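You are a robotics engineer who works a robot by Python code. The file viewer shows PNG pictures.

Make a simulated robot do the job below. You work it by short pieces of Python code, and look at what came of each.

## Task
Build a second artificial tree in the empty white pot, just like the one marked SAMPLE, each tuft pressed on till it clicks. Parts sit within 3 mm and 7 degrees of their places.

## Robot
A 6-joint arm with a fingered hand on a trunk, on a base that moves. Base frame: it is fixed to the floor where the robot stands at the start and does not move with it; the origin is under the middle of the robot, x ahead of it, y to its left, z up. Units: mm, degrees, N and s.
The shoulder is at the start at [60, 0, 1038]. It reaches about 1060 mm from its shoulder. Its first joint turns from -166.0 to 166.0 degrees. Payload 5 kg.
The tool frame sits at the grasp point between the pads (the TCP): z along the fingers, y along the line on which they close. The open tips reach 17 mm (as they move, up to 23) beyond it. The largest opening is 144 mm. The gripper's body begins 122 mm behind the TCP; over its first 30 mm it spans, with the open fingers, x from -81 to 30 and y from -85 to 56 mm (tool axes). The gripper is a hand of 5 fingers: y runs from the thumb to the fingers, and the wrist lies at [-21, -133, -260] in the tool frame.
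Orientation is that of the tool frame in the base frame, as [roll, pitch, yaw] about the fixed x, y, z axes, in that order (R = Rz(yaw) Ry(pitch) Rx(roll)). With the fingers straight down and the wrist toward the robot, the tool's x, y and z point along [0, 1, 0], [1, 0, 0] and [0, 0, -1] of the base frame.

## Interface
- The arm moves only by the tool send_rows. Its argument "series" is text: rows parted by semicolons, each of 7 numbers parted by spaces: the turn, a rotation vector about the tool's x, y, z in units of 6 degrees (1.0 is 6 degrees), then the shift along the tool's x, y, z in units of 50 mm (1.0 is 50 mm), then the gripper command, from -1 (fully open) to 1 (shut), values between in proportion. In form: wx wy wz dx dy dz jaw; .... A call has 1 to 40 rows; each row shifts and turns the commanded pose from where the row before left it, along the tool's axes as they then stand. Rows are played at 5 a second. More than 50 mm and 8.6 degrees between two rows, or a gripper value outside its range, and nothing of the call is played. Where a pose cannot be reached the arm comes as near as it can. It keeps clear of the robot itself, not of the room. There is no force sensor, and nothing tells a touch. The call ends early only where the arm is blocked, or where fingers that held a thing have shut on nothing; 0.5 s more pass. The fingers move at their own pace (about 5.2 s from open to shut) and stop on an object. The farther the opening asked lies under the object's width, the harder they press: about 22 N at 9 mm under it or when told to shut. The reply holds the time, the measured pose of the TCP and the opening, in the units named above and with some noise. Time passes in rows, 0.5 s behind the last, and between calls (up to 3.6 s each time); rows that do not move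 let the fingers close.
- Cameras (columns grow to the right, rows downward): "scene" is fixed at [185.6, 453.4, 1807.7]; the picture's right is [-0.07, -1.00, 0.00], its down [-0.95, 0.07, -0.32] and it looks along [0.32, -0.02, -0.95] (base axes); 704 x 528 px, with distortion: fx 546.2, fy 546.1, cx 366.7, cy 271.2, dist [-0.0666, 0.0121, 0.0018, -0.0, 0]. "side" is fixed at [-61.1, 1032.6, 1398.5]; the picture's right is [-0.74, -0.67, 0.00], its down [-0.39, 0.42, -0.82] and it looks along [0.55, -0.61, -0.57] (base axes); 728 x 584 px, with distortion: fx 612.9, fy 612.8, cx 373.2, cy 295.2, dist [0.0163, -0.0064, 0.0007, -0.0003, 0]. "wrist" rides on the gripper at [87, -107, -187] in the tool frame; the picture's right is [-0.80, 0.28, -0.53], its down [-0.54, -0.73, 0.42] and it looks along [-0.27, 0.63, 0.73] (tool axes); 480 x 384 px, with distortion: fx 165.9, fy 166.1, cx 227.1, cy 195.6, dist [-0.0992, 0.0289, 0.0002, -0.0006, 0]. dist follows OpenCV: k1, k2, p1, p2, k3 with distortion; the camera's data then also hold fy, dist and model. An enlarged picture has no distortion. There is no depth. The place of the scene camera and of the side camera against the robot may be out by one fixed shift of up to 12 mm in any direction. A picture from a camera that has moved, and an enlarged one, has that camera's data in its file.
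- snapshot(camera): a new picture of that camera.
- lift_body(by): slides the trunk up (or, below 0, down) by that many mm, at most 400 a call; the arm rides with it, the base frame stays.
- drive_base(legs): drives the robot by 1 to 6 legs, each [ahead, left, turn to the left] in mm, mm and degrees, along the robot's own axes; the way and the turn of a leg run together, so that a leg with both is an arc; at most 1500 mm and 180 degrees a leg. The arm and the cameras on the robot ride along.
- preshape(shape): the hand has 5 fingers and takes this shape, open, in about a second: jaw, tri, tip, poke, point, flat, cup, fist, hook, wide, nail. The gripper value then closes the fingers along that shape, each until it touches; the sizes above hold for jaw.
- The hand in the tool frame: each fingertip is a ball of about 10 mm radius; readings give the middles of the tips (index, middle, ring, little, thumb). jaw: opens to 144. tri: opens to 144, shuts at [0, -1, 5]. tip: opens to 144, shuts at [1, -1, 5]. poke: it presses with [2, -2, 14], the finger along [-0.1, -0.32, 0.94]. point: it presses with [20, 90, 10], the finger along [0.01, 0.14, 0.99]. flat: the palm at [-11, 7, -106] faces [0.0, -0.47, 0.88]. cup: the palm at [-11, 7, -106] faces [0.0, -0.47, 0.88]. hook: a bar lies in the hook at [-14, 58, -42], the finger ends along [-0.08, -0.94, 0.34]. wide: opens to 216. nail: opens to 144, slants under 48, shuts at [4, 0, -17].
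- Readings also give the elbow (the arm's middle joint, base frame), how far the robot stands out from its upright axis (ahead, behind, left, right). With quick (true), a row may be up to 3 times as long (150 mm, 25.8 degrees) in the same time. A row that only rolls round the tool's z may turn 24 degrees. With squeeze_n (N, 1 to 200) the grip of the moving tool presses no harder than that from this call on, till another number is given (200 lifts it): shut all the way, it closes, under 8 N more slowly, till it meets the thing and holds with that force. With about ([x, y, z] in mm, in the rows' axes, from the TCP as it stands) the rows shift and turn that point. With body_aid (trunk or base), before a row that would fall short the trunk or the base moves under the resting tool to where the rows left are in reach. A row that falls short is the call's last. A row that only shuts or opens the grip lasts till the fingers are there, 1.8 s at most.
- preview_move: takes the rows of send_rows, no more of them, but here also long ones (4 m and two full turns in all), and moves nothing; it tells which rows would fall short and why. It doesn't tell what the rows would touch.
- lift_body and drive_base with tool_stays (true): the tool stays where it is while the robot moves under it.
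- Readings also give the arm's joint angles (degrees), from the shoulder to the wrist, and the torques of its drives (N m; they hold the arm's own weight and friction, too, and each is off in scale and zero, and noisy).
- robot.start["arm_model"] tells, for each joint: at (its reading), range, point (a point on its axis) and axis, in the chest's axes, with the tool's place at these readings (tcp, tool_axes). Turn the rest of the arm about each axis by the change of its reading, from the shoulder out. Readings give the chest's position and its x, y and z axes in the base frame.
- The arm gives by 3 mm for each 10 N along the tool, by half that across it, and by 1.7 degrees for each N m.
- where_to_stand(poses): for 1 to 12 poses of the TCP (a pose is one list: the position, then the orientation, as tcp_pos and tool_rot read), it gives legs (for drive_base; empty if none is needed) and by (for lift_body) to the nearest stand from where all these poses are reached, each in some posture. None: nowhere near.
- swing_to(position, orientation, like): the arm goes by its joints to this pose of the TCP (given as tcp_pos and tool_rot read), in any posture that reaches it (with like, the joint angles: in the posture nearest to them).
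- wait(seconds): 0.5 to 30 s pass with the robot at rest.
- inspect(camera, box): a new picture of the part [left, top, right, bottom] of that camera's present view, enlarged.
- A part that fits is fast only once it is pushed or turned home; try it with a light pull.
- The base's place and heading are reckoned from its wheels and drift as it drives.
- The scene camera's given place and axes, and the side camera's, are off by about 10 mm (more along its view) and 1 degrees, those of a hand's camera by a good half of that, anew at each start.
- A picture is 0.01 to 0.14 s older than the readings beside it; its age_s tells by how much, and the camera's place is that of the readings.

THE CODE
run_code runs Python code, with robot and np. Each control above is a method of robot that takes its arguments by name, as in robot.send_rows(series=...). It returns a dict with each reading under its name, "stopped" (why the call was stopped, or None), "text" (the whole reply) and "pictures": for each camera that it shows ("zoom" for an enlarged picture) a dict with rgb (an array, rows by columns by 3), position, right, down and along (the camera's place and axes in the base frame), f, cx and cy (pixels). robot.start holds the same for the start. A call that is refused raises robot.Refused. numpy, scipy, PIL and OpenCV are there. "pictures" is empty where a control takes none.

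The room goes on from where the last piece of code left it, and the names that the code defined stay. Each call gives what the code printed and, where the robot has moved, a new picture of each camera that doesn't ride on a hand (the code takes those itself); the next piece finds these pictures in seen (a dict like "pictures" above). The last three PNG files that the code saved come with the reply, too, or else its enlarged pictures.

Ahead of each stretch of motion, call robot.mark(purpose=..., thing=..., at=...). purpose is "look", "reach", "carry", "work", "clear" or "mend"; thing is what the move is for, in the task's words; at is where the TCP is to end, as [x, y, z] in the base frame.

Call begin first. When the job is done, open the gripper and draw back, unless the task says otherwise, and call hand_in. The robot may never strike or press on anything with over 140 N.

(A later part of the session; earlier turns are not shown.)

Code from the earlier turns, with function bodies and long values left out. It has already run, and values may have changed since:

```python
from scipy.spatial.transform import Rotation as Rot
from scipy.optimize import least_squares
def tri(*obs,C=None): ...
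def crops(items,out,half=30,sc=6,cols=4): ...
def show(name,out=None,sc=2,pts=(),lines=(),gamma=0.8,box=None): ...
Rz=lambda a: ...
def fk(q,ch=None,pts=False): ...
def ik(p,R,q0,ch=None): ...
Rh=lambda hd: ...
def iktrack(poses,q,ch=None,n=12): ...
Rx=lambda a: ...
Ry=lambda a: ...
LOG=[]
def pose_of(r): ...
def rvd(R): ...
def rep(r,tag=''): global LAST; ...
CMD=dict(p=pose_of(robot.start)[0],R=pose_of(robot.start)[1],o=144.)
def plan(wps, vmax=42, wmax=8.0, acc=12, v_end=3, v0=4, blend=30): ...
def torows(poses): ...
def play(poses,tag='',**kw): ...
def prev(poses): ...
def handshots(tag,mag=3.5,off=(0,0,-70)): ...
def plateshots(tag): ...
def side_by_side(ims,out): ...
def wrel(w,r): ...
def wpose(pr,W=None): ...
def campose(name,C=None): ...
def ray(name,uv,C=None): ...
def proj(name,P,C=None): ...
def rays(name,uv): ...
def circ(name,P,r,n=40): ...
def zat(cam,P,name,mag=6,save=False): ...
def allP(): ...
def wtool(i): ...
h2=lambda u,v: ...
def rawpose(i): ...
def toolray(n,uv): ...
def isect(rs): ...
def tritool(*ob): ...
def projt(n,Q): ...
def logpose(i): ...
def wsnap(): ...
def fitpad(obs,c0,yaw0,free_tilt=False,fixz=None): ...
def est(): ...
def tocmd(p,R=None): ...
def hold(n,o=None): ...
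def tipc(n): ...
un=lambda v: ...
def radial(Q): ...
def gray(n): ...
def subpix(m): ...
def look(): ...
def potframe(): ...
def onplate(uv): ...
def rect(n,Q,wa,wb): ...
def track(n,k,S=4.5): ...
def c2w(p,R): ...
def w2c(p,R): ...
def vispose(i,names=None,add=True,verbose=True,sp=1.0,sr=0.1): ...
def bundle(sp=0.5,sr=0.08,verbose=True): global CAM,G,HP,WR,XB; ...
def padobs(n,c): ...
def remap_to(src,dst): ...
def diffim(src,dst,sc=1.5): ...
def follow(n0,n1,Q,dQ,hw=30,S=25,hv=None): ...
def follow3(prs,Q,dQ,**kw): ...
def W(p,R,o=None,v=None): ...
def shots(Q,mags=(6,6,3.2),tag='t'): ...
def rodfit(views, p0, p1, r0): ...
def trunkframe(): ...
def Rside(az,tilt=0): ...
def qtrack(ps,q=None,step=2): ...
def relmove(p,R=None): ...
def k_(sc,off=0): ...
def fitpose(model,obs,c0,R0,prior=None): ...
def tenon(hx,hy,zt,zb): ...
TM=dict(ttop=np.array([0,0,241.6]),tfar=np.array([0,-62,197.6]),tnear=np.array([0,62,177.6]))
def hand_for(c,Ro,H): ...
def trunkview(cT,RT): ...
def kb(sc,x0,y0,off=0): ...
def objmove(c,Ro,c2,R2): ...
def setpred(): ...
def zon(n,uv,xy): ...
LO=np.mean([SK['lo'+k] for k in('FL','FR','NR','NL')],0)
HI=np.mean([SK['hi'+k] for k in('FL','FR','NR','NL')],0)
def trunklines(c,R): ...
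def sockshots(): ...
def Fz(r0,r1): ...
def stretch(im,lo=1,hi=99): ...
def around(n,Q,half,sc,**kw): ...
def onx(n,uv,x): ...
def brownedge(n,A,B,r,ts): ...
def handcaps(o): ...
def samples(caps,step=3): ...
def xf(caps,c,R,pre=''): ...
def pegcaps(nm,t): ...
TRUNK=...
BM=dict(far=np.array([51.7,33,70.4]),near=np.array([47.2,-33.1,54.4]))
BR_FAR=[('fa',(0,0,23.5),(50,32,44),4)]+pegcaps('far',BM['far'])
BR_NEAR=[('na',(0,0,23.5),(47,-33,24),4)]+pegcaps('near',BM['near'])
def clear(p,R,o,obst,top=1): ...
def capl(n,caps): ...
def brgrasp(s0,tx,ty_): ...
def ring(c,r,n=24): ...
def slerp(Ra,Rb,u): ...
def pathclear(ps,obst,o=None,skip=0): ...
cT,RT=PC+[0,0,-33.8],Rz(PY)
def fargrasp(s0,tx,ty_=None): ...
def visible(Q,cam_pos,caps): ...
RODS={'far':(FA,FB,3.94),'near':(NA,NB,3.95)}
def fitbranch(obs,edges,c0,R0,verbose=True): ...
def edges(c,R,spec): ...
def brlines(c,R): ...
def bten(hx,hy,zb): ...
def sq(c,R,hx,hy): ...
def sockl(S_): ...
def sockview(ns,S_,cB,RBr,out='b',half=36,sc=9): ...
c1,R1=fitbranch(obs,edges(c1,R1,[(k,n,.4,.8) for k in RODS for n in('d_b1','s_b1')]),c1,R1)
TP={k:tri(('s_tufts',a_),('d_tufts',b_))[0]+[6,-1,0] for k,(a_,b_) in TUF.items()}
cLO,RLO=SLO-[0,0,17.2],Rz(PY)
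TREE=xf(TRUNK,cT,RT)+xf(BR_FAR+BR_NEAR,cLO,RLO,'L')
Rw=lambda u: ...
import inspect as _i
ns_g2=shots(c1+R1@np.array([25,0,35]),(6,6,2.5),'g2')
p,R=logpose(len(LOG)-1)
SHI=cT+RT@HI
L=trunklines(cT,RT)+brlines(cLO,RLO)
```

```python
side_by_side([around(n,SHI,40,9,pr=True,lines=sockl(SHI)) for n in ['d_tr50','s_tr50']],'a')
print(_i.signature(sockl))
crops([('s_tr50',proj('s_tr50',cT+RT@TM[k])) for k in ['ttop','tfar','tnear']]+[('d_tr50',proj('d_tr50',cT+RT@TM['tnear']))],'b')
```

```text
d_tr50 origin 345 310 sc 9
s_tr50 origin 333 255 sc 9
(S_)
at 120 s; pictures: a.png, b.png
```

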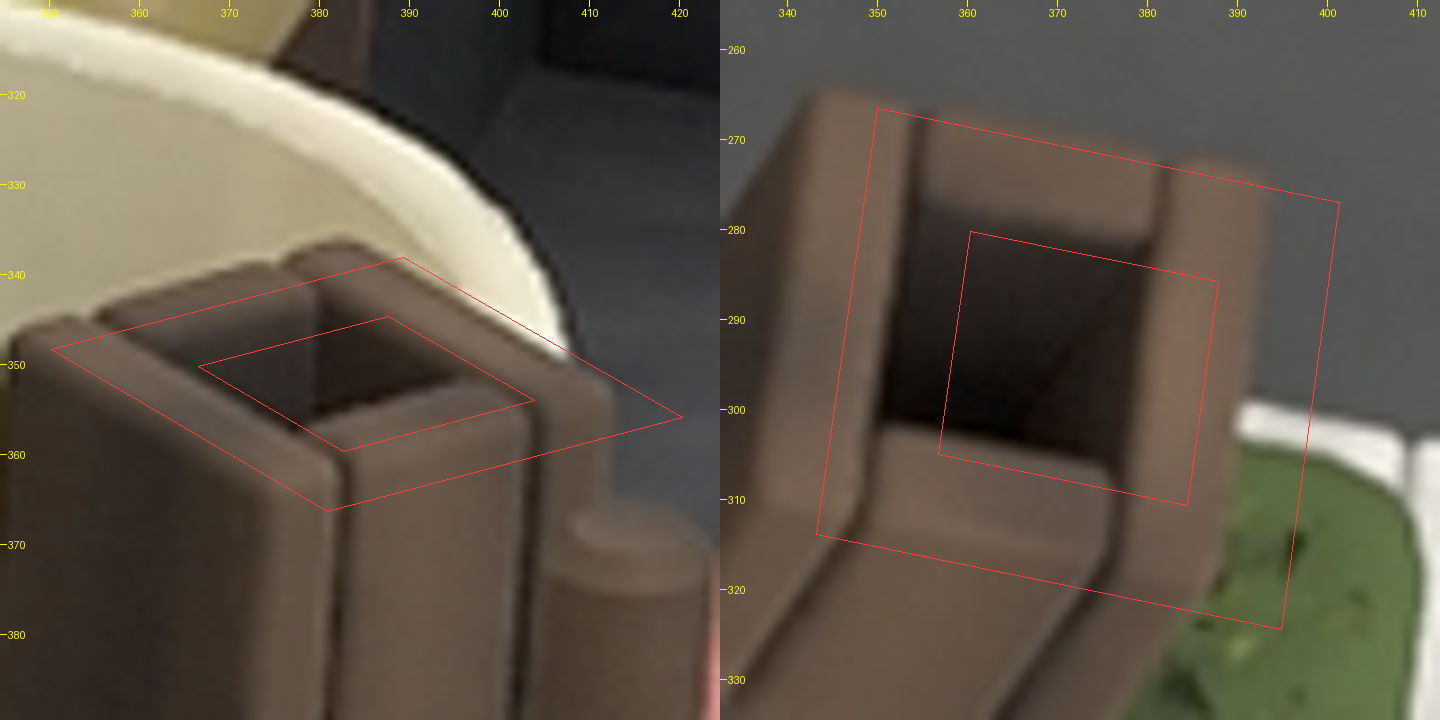

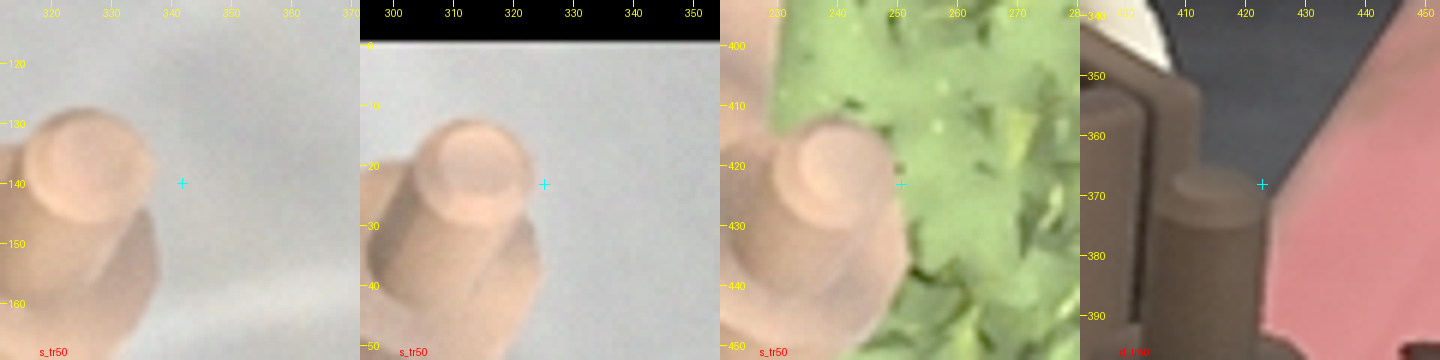

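```python
X=tri(('s_tr50',(365.4,291.8)),('d_tr50',(379.0,349.6)))
print(X, SHI)
SHI2=np.array(X[0])
Xn=tri(('s_tr50',(241.3,419.8)),('d_tr50',(413.7,368.2))); print(Xn, cT+RT@TM['tnear'])
TM2=dict(TM); TM2['hi']=HI; TM2['base']=np.array([0,0,17.])
obs=[('hi','s_tr50',(365.4,291.8)),('hi','d_tr50',(379.0,349.6)),('tnear','s_tr50',(241.3,419.8)),('tnear','d_tr50',(413.7,368.2)),('ttop','s_tr50',(327.3,136)),('tfar','s_tr50',(314.3,19.3))]
def fittrunk(obs,c0,R0,w0=1.0):
    def f(x):
        R=Rot.from_rotvec(np.radians(x[3:])).as_matrix()@R0; c=c0+x[:3]
        e=[proj(n,c+R@TM2[k])-np.array(uv) for k,n,uv in obs]
        return np.r_[np.concatenate(e), w0*3*((c+R@TM2['base'])-(cT+RT@TM2['base']))]
    s=least_squares(f,np.zeros(6)); x=s.x
    R=Rot.from_rotvec(np.radians(x[3:])).as_matrix()@R0; c=c0+x[:3]
    print('res',s.fun,'dc',RT.T@(c-cT),'rot tree',rvd(RT.T@R))
    return c,R
cT2,RT2=fittrunk(obs,cT,RT)
print(cT2+RT2@HI)
p,R=logpose(50)
BH=(R.T@(c1-p),R.T@R1)
RHI=RT2@Rz(180)
SHI2=cT2+RT2@HI
ph,Rhh=hand_for(SHI2+[0,0,12],RHI,BH)
print(ph,Rot.from_matrix(Rhh).as_euler('xyz',degrees=True))
for dz in [12,0,-17.5]:
    pp,RR=hand_for(SHI2+[0,0,dz],RHI,BH); print(dz,clear(pp,RR,4,TREE,3),clear(pp,RR,20,TREE,3))
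```

```text
(array([550.54, 118.65, 918.09]), np.float64(0.02260304511335052)) [549.78 116.15 917.23]
(array([501.86, 171.24, 943.7 ]), np.float64(0.16080343862641763)) [500.66 168.39 943.17]
res [ 0.32 -0.59 -0.15 -0.09 -0.39 -0.16  0.52  0.87  0.14 -0.62  0.04  0.71 -0.11  0.13  0.45] dc [-0.28  0.09  0.15] rot tree [ 0.14  1.05 -0.04]
[550.74 118.48 918.02]
[561.12  87.38 969.86] [-177.25   10.53  107.12]
12 (24.6, 'idx1', 'topcol') (27.6, 'idx1', 'topcol')
0 (23.9, 'idx1', 'topcol') (23.5, 'idx1', 'farpeg')
-17.5 (11.9, 'idx0', 'hi') (15.9, 'idx0', 'hi')
at 120 s; pictures: none, as the robot has not moved
```

```python
TREE=xf(TRUNK,cT2,RT2)+xf(BR_FAR+BR_NEAR,cT2+RT2@(LO-[0,0,17.2]),RT2,'L')
BRALL=BR_FAR+BR_NEAR+[('ten',(0,0,5),(0,0,20),5.7)]
def objclear(ps,H,caps,obst):
    out=[]
    B,rb,nb=samples(obst)
    for i,(p,R,o) in enumerate(ps):
        pw,Rw=c2w(p,R)
        A,ra,na=samples(xf(caps,pw+Rw@H[0],Rw@H[1]))
        D=np.linalg.norm(A[:,None]-B[None],axis=2)-np.array(ra)[:,None]-np.array(rb)[None]
        a,b=np.unravel_index(np.argmin(D),D.shape)
        if D.min()<60: out.append((i,round(float(D.min()),1),na[a],nb[b]))
    print(out)
p0,R0=logpose(50)
l1=relmove(p0+[0,0,19]); 
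wps=[(l1[0],None,None,4),W(p0+[0,0,70],R0),W([540,330,1062],slerp(R0,Rhh,0.75)),W([558,150,1078],Rhh),W(ph+[-1,-8,85],Rhh),W(ph+[0,0,25],Rhh),W(ph,Rhh)]
ps=plan(wps,blend=35)
print(len(ps)); prev(ps); pathclear(ps,TREE,o=4); objclear(ps,BH,BRALL,TREE)
for q_ in ps: print(q_[0])
```

```text
28
28 every row is in reach
fingertips at the last pose, as now bent (base frame): [[566.0, 102.0, 962.0], [573.0, 78.0, 967.0], [558.0, 69.0, 1064.0], [563.0, 56.0, 1074.0], [546.0, 84.0, 967.0]]
[(25, 32.8, 'idx1', 'topcol'), (26, 27.9, 'idx1', 'topcol'), (27, 26.8, 'idx1', 'topcol')]
[(21, 57.7, 'ten', 'toppeg'), (22, 29.0, 'ten', 'toppeg'), (23, 26.3, 'ten', 'toppeg'), (24, 29.8, 'ten', 'topcol'), (25, 26.2, 'ten', 't2'), (26, 16.2, 'ten', 'hi'), (27, 7.3, 'ten', 'hi')]
[501.5  748.05 813.04]
[501.5  748.04 817.02]
[501.5  748.04 820.99]
[501.48 748.04 824.97]
[501.41 748.07 829.38]
[501.   748.2  842.46]
[500.3  747.06 866.46]
[501.9  724.86 888.59]
[505.35 686.84 905.46]
[508.81 648.82 922.34]
[512.26 610.8  939.22]
[515.72 572.78 956.1 ]
[519.17 534.76 972.98]
[522.63 496.74 989.86]
[ 526.08  458.73 1006.73]
[ 529.54  420.71 1023.61]
[ 532.99  382.69 1040.49]
[ 536.51  344.38 1056.22]
[ 540.39  304.28 1064.9 ]
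[ 544.52  262.92 1068.6 ]
[ 548.66  221.54 1072.22]
[ 552.78  180.18 1075.73]
[ 555.72  139.51 1072.59]
[ 557.08  100.6  1060.09]
[ 557.96   85.89 1031.83]
[558.46  89.95 999.61]
[558.54  90.72 978.9 ]
[558.53  90.73 969.99]
at 120 s; pictures: scene, side
```

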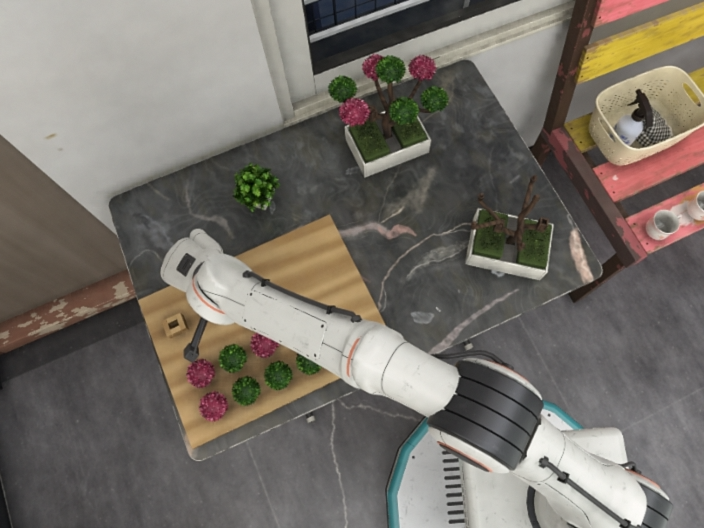

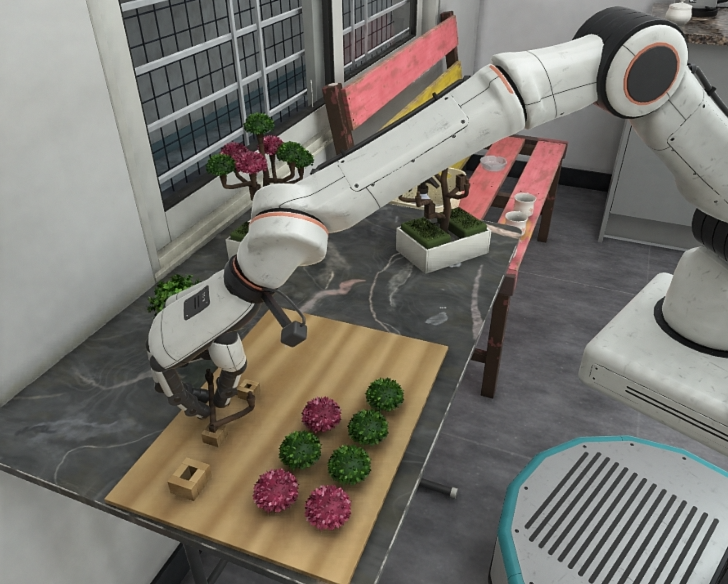

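```python
robot.mark(purpose='carry',thing='second branch',at=[float(x) for x in W(ph-[0,0,29.5],Rhh)[0]])
r=play(ps,'branch 2 over socket',squeeze_n=12)
look()
p,R=logpose(len(LOG)-1)
cB,RB=p+R@BH[0],R@BH[1]
print(cB-SHI2,rvd(RHI.T@RB))
ns=shots(cB+RB@np.array([20,0,25]),(6,6,3),'h2')
L=brlines(cB,RB)+sockl(SHI2)
show(ns[0],'a',sc=2,lines=L);show(ns[1],'b',sc=2,lines=L);show(ns[2],'c',sc=2.5,lines=L)
```

```text
[51] branch 2 over socket t=125.7 stop=None p=[559.   87.3 971. ] dp=[ 0.47 -3.43  1.01] dR=[ 0.07 -0.06 -0.01] open=3.8 q=[  5. -10.   0. 120.  -3.  40. -40.] ch=[2.3, 109.5, 987.6]
    vis[51] [561.14  87.35 970.71] -pred [ 0.02 -0.03  0.84  0.03 -0.07 -0.02] sq1:0.8 sq2:0.5 sq3:0.1 sq4:1.0 sslot:0.4 stext:0.6 dx1:0.3 dr1:3.7 dr2:1.0
[ 0.08 -0.01 12.84] [ 0.06  0.04 -0.02]
at 126 s; pictures: scene, side, a.png, b.png, c.png
```

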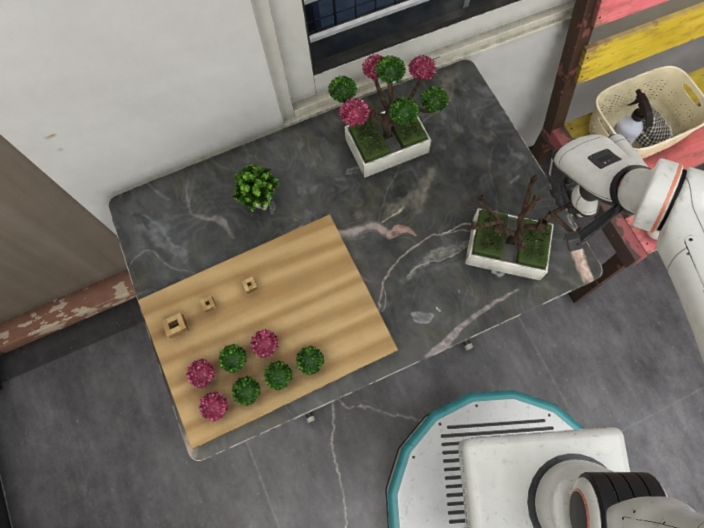

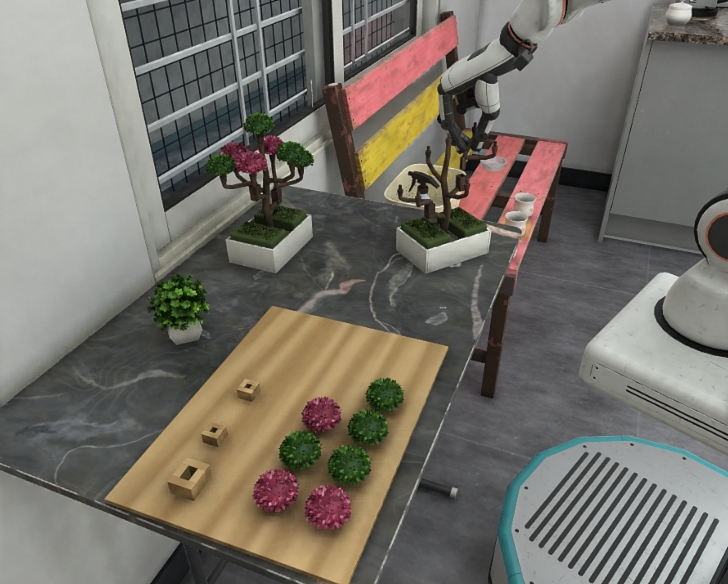

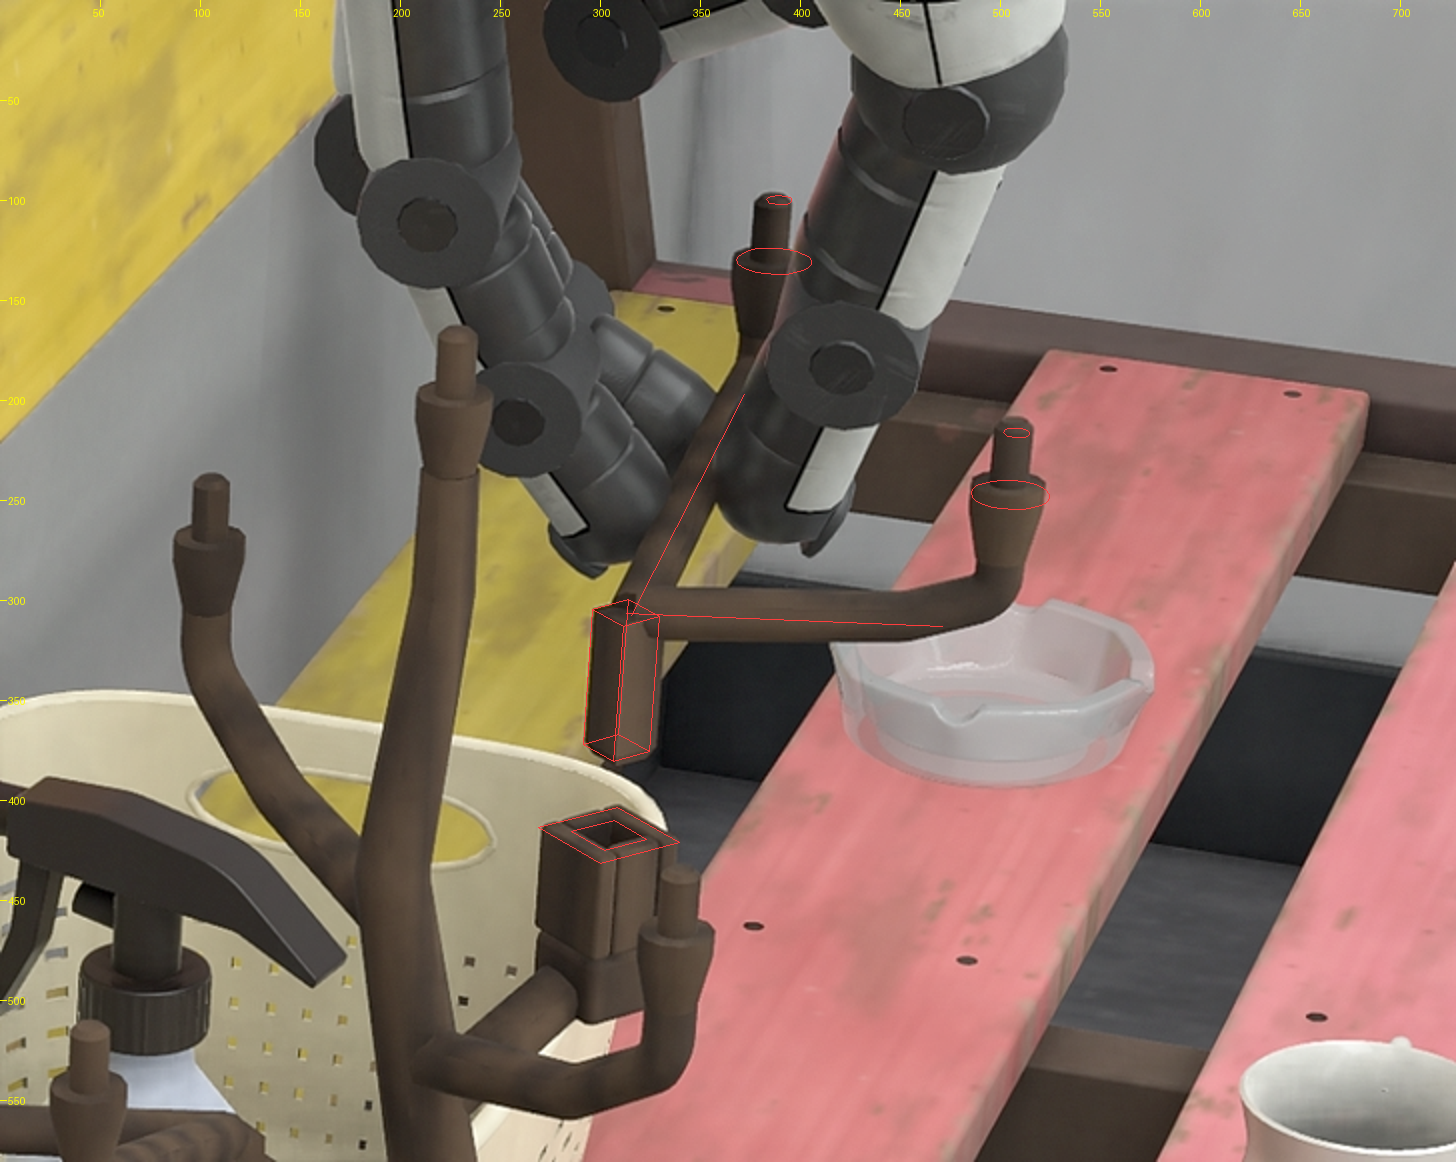

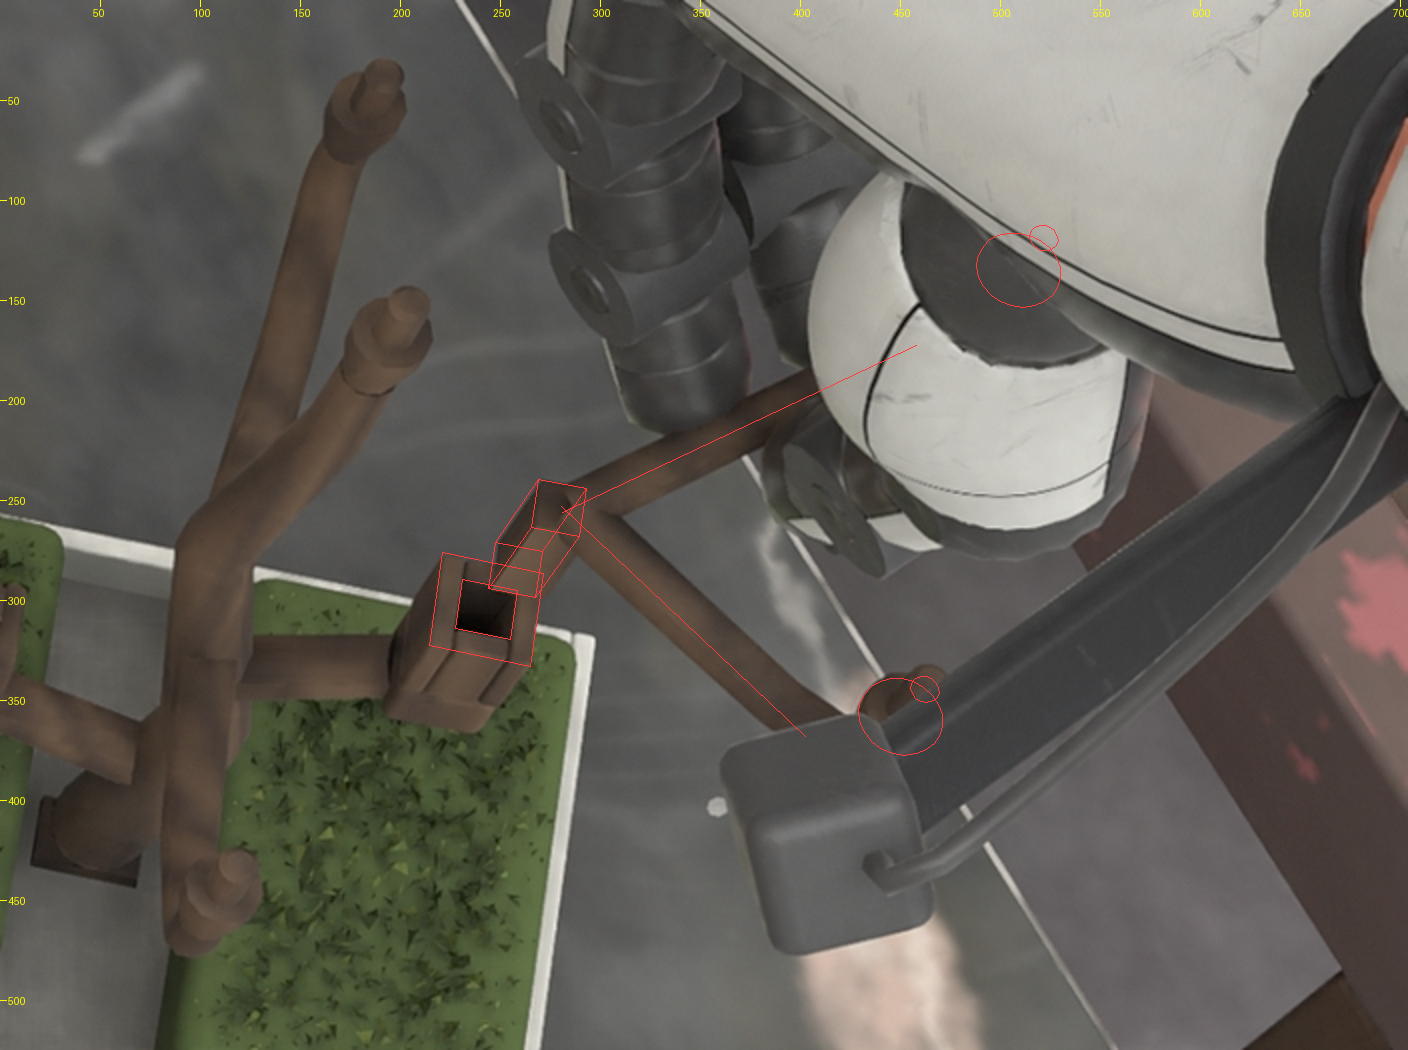

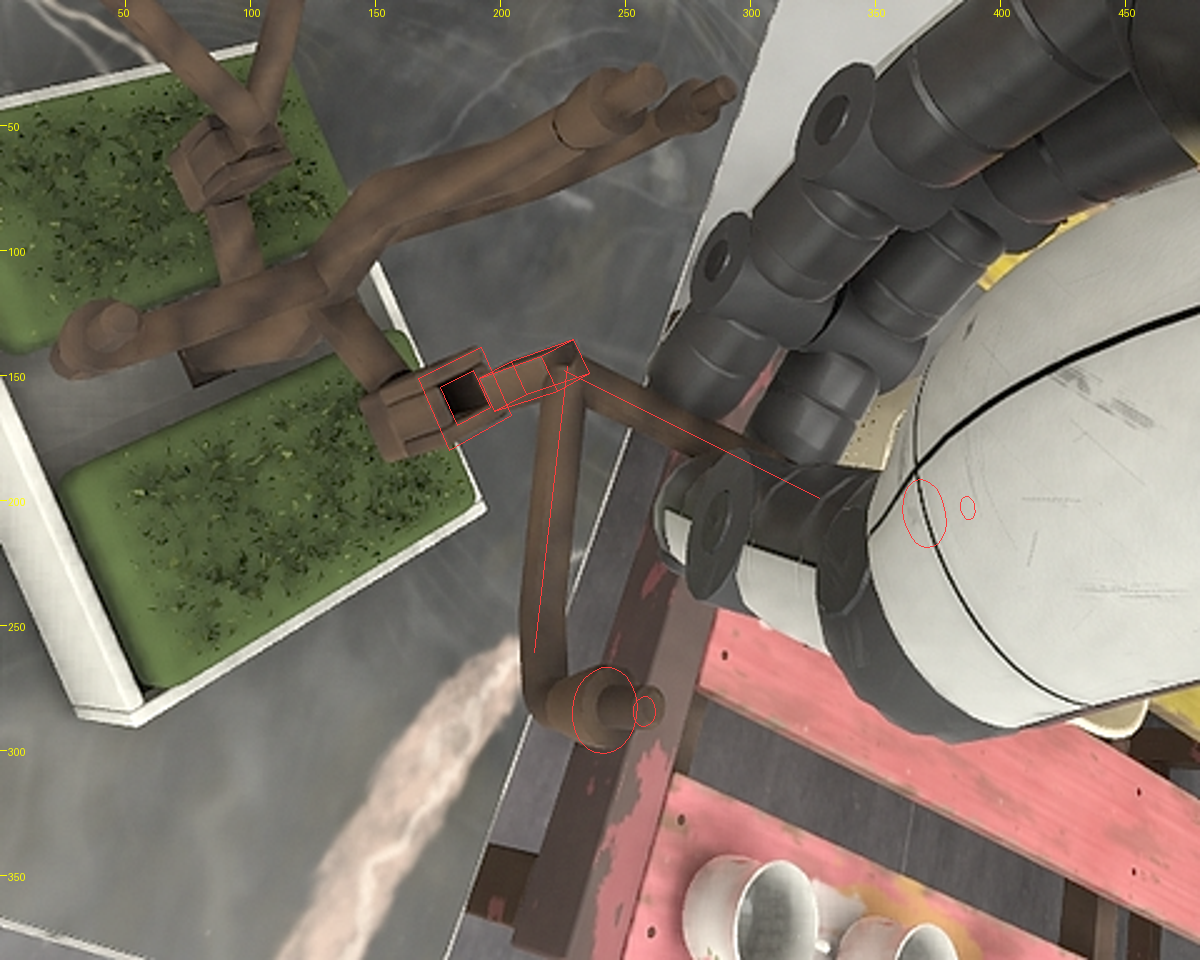

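```python
side_by_side([around(n,cB+[0,0,8],(40,62),7,pr=True,gamma=0.55) for n in ns[:2]],'a')
crops([(ns[0],proj(ns[0],cB+RB@BM['far'])),(ns[0],proj(ns[0],cB+RB@BM['near'])),(ns[1],proj(ns[1],cB+RB@BM['near'])),(ns[2],proj(ns[2],cB+RB@BM['near']))],'b')
around(ns[2],cB+[0,0,2],(45,30),14,out='c',pr=True)
for k in BM: print(k,[proj(n,cB+RB@BM[k]) for n in ns])
```

```text
d_h251 origin 270 292 sc 7
s_h251 origin 224 214 sc 7
w_h251 origin 157 124 sc 14
Traceback (most recent call last):
  File "code84", line 3, in <module>
    around(ns[2],cB+[0,0,2],(45,30),14,out='c',pr=True)
    ~~~~~~^^^^^^^^^^^^^^^^^^^^^^^^^^^^^^^^^^^^^^^^^^^^^
  File "code47", line 7, in around
    return show(n,False,sc=sc,box=(u-hw,v-hh,u+hw,v+hh),**kw)
TypeError: show() got multiple values for argument 'out'
at 126 s; pictures: a.png, b.png
```

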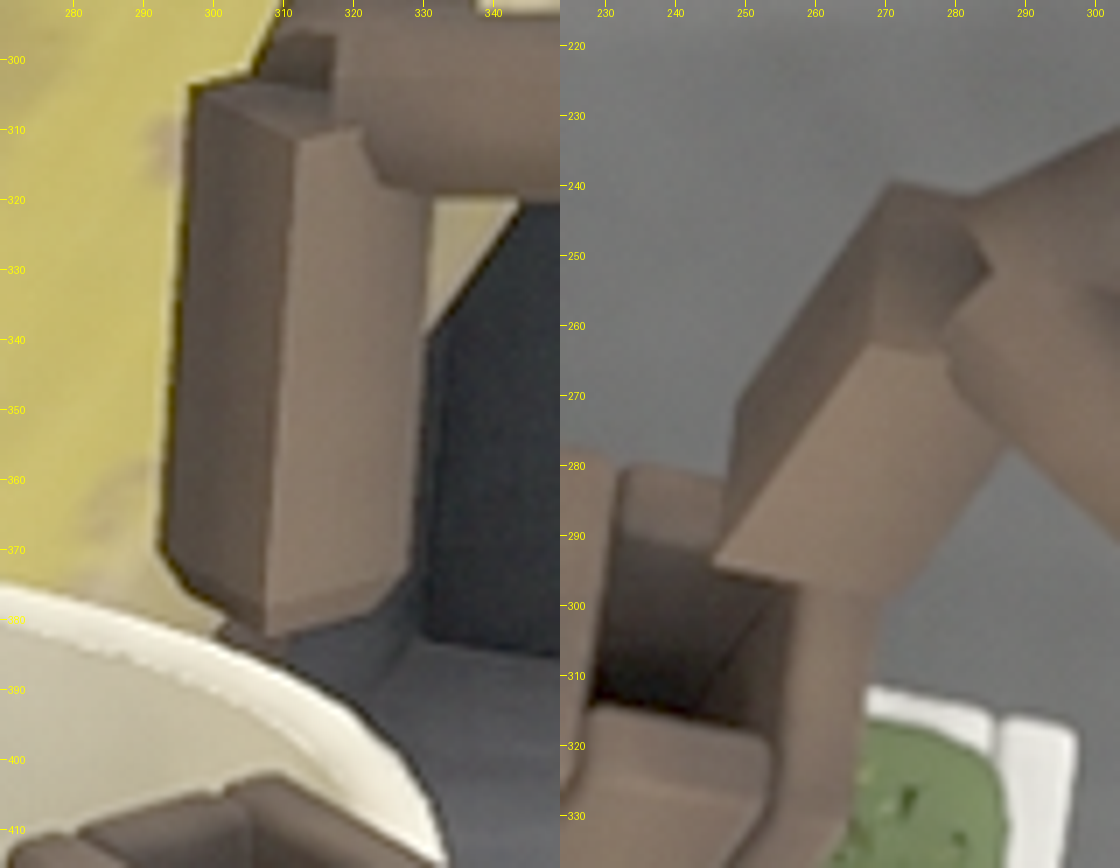

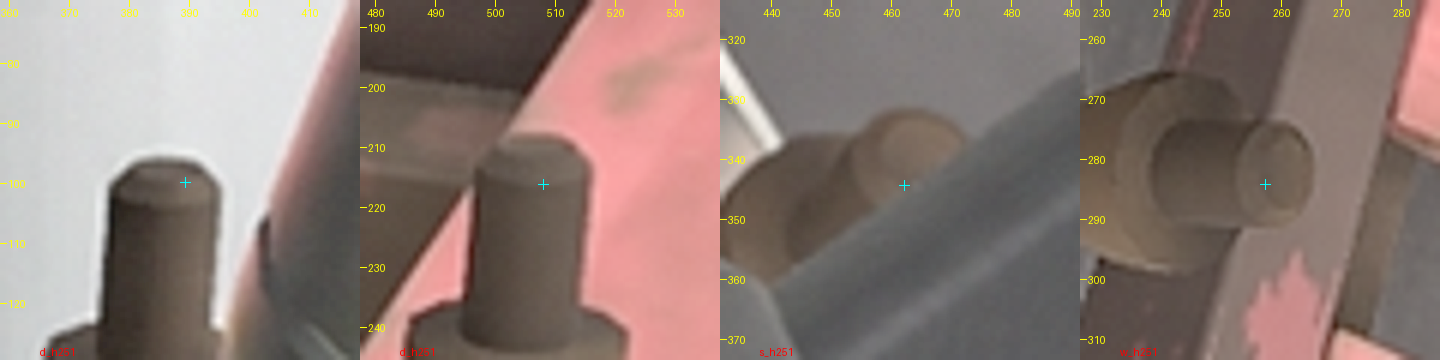

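```python
d,s,w=ns
obs=[('far',d,(386,98.3)),('near',d,(507,210.3)),('near',s,(464.5,339)),('near',w,(260.2,282.3)),
('tFL',d,(296.8,304.3)),('tNL',d,(311.4,311.7)),('bFL',d,(292.7,370.0)),('bNL',d,(307.5,378.3)),('bNR',d,(327.5,373.2)),
('tFL',s,(270.7,239.3)),('tNL',s,(267.8,262.2)),('bNL',s,(245.3,294.0)),('bFL',s,(248.7,271.0)),('bNR',s,(269.8,298.7))]
cB2,RB2=fitpose(BM,obs,cB,RB)[:2]
print(RHI.T@(cB2-SHI2),rvd(RHI.T@RB2))
sockview(ns,SHI2,cB2,RB2,half=36,sc=6)
```

```text
res dfar:1.0 dnear:0.6 snear:0.4 wnear:1.6 dtFL:1.4 dtNL:0.6 dbFL:0.5 dbNL:0.8 dbNR:1.2 stFL:1.8 stNL:2.0 sbNL:0.4 sbFL:0.3 sbNR:1.7
[ 0.81 -0.36 12.98] [-1.37 -0.54  0.01]
d_h251 origin 269 371 sc 6
s_h251 origin 210 264 sc 6
w_h251 origin 154 122 sc 6
at 126 s; pictures: b.png
```

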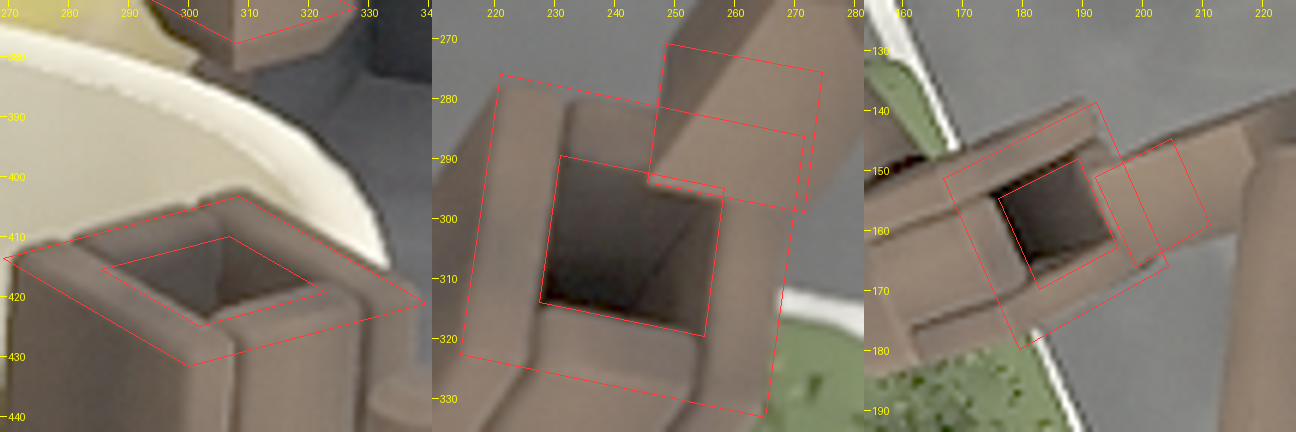

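```python
p,R=logpose(51); BH=(R.T@(cB2-p),R.T@RB2)
t=objmove(cB2,RB2,SHI2+RHI@np.array([0,0,2.0]),RHI)
ps=plan([(t[0],t[1],None,5)])
r=play(ps,'branch 2 hover',squeeze_n=12); look()
p,R=logpose(len(LOG)-1); cB,RB=p+R@BH[0],R@BH[1]
print(RHI.T@(cB-SHI2),rvd(RHI.T@RB))
ns=shots(cB+RB@np.array([20,0,25]),(6,6,4),'h2')
sockview(ns,SHI2,cB,RB,half=36,sc=7)
```

```text
[52] branch 2 hover t=127.4 stop=None p=[559.   88.1 959. ] dp=[ 1.01 -3.05 -0.2 ] dR=[-0.23 -0.08  0.04] open=3.8 q=[  5. -10.   0. 123.  -1.  36. -40.] ch=[2.2, 109.5, 987.5]
    vis[52] [561.1   87.31 958.53] -pred [ 0.5  -0.47 -0.54  0.   -0.06  0.  ] sq1:1.1 sq2:0.7 sq3:0.1 sq4:1.1 sslot:0.2 stext:0.4 dx1:0.1 dr1:3.0 dr2:0.5
[0.28 0.59 0.6 ] [-0.   -0.03  0.02]
d_h252 origin 275 335 sc 7
s_h252 origin 225 246 sc 7
w_h252 origin 145 110 sc 7
at 127 s; pictures: scene, side, b.png
```

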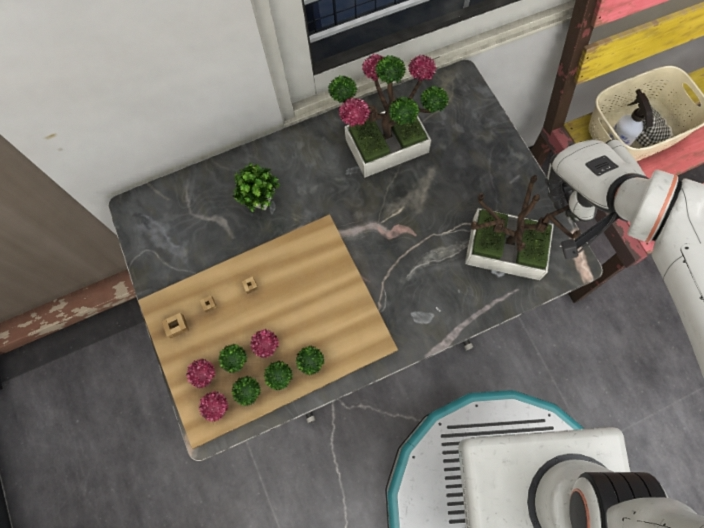

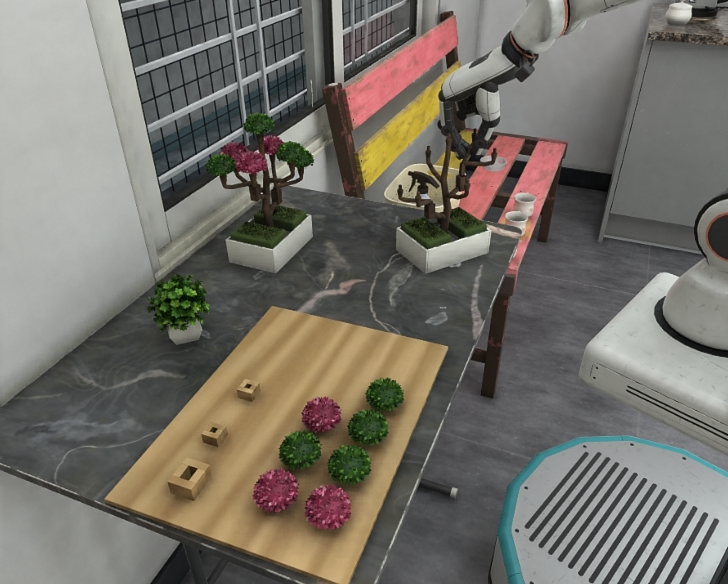

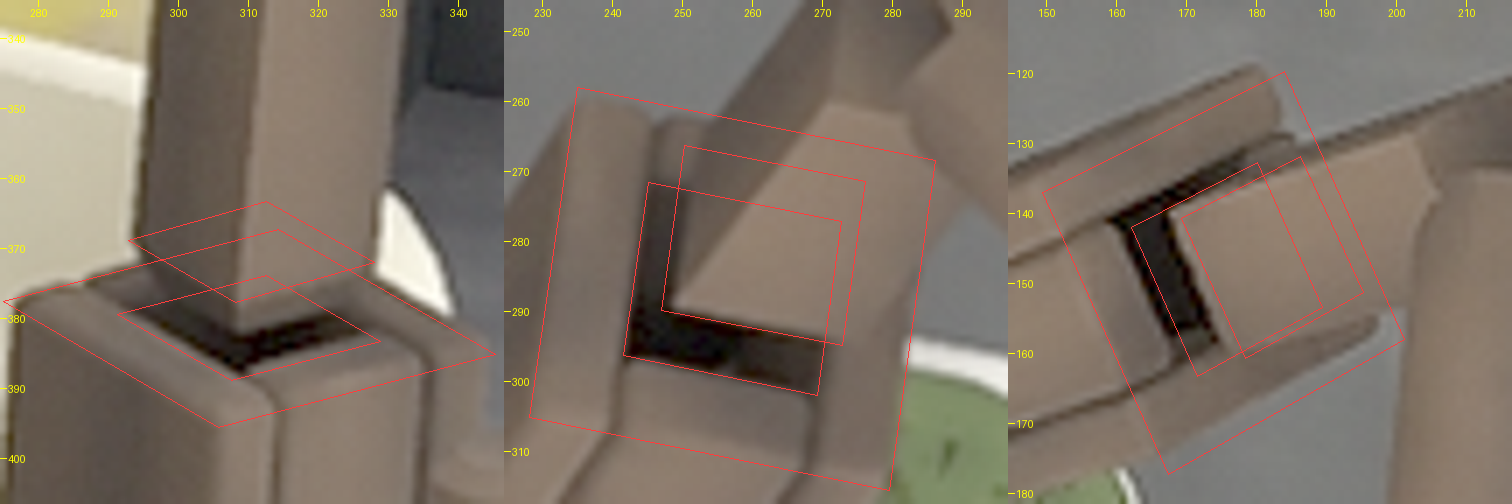

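```python
cBe=cB+RHI@np.array([0.35,0.2,0])
t1=objmove(cBe,RB,SHI2+RHI@np.array([0,0,-1.5]),RHI)
t2=objmove(cBe,RB,SHI2+RHI@np.array([0,0,-18.6]),RHI)
robot.mark(purpose='work',thing='second branch',at=[float(x) for x in t2[0]])
ps=plan([(t1[0],t1[1],None,2.2),(t2[0],t2[1],None,3)],v0=2,v_end=1.5,blend=1)
print(len(ps))
r0=LAST
r=play(ps,'branch 2 home',squeeze_n=12); look()
print(Fz(r0,r))
p,R=logpose(len(LOG)-1); cB,RB=p+R@BH[0],R@BH[1]
print(RHI.T@(cB-SHI2),rvd(RHI.T@RB))
ns=shots(cB+RB@np.array([20,0,35]),(6,6,4),'h2')
L=brlines(cB,RB)+sockl(SHI2)
side_by_side([show(n,sc=1,lines=L) for n in ns[:2]],'a')
side_by_side([around(n,SHI2,45,6,pr=True,lines=L) for n in ns],'b')
```

```text
7
[53] branch 2 home t=129.2 stop=None p=[556.5  89.1 940.1] dp=[-0.74 -2.56  0.12] dR=[-0.25 -0.07  0.05] open=3.3 q=[  4. -10.   0. 125.  -0.  32. -39.] ch=[2.2, 109.5, 987.6]
    vis[53] [558.74  88.94 940.11] -pred [-1.13  0.67  0.25 -0.04 -0.07  0.04] sq1:0.8 sq2:0.6 sq3:0.2 sq4:1.0 sslot:0.1 stext:0.3 dx1:0.2 dr1:1.7 dr2:0.7
[ 1.61 -0.42 -0.7 ]
[ -0.93  -2.1  -17.82] [ 0.02 -0.03  0.04]
d_h253 origin 265 305 sc 6
s_h253 origin 225 223 sc 6
w_h253 origin 150 97 sc 6
at 129 s; pictures: scene, side, s_h253.png, a.png, b.png
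```

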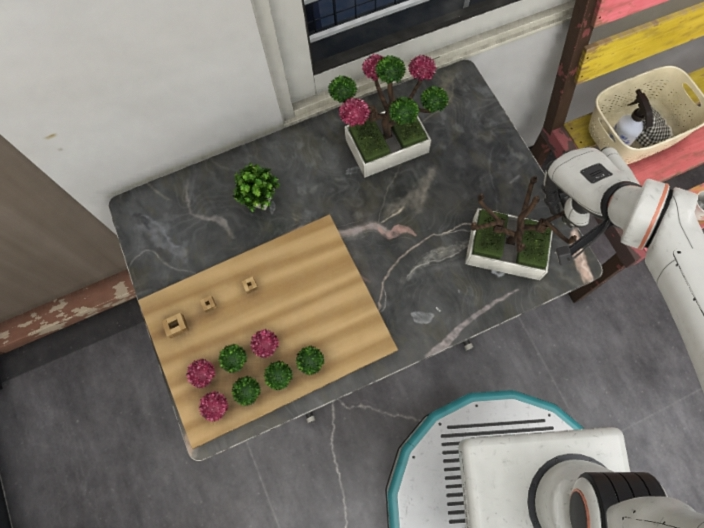

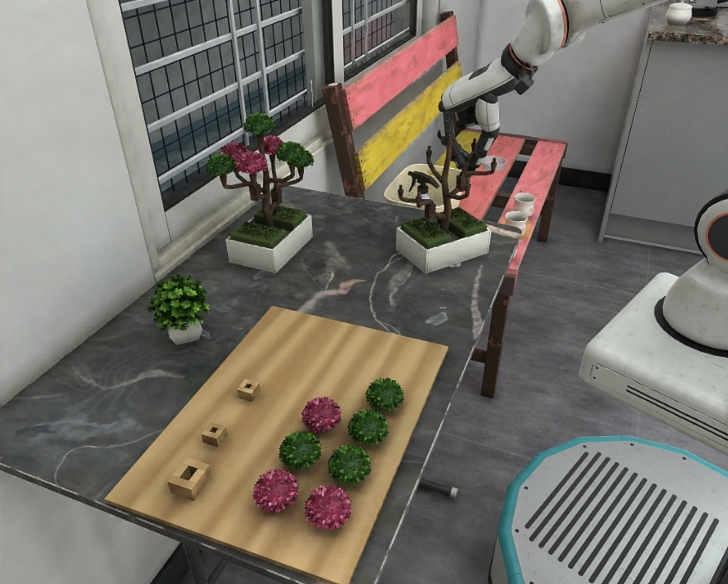

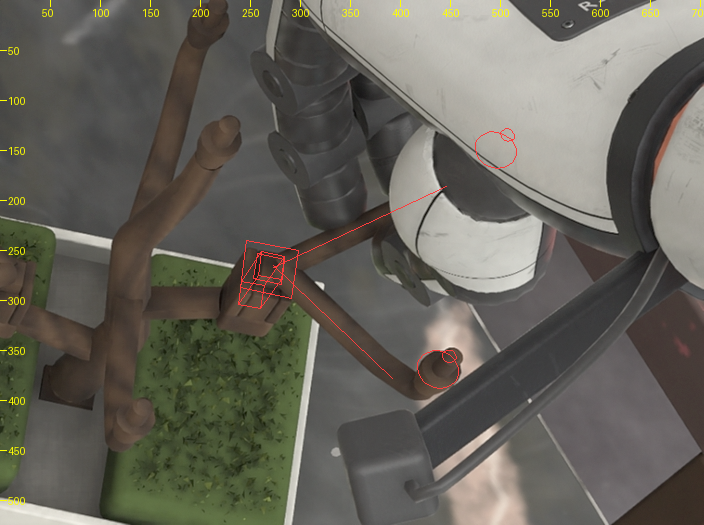

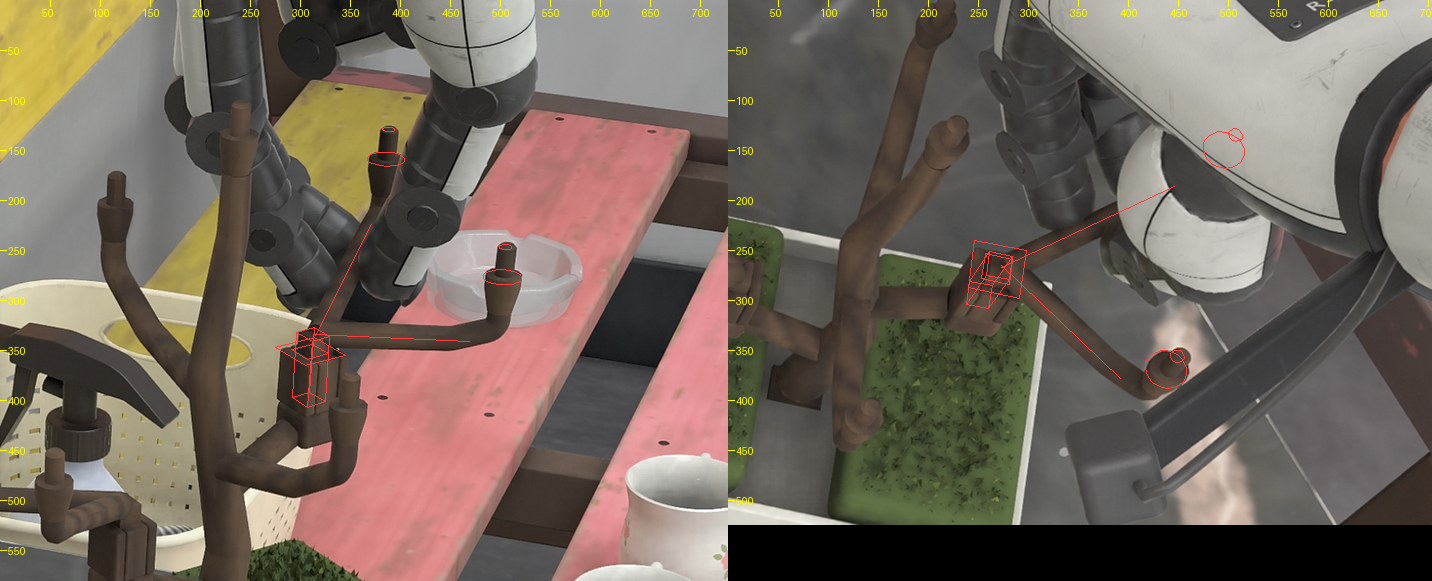

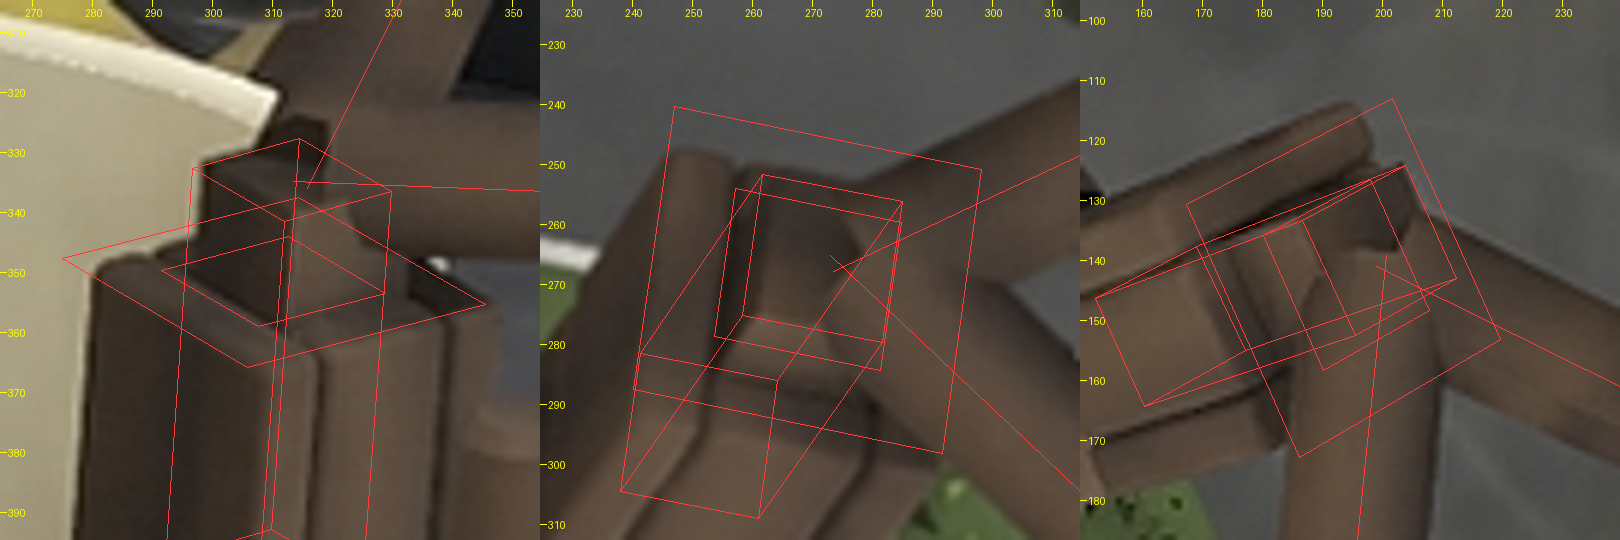

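```python
for k in TP:
    zat('side',TP[k],'d2_'+k); zat('scene',TP[k],'s2_'+k)
side_by_side([show('d_smpcol',False,sc=1),show('d_smp_top',False,sc=1)],'a')
side_by_side([around('d2_G4',TP['G4'],150,2.5,pts=[TP['G4']]),around('s2_G4',TP['G4'],110,3.4,pts=[TP['G4']])],'b')
side_by_side([around('d2_P2',TP['P2'],170,2.2,pts=[TP['P2']]),around('s2_P2',TP['P2'],110,3.4,pts=[TP['P2']])],'c')
```

```text
at 129 s; pictures: a.png, b.png, c.png
```

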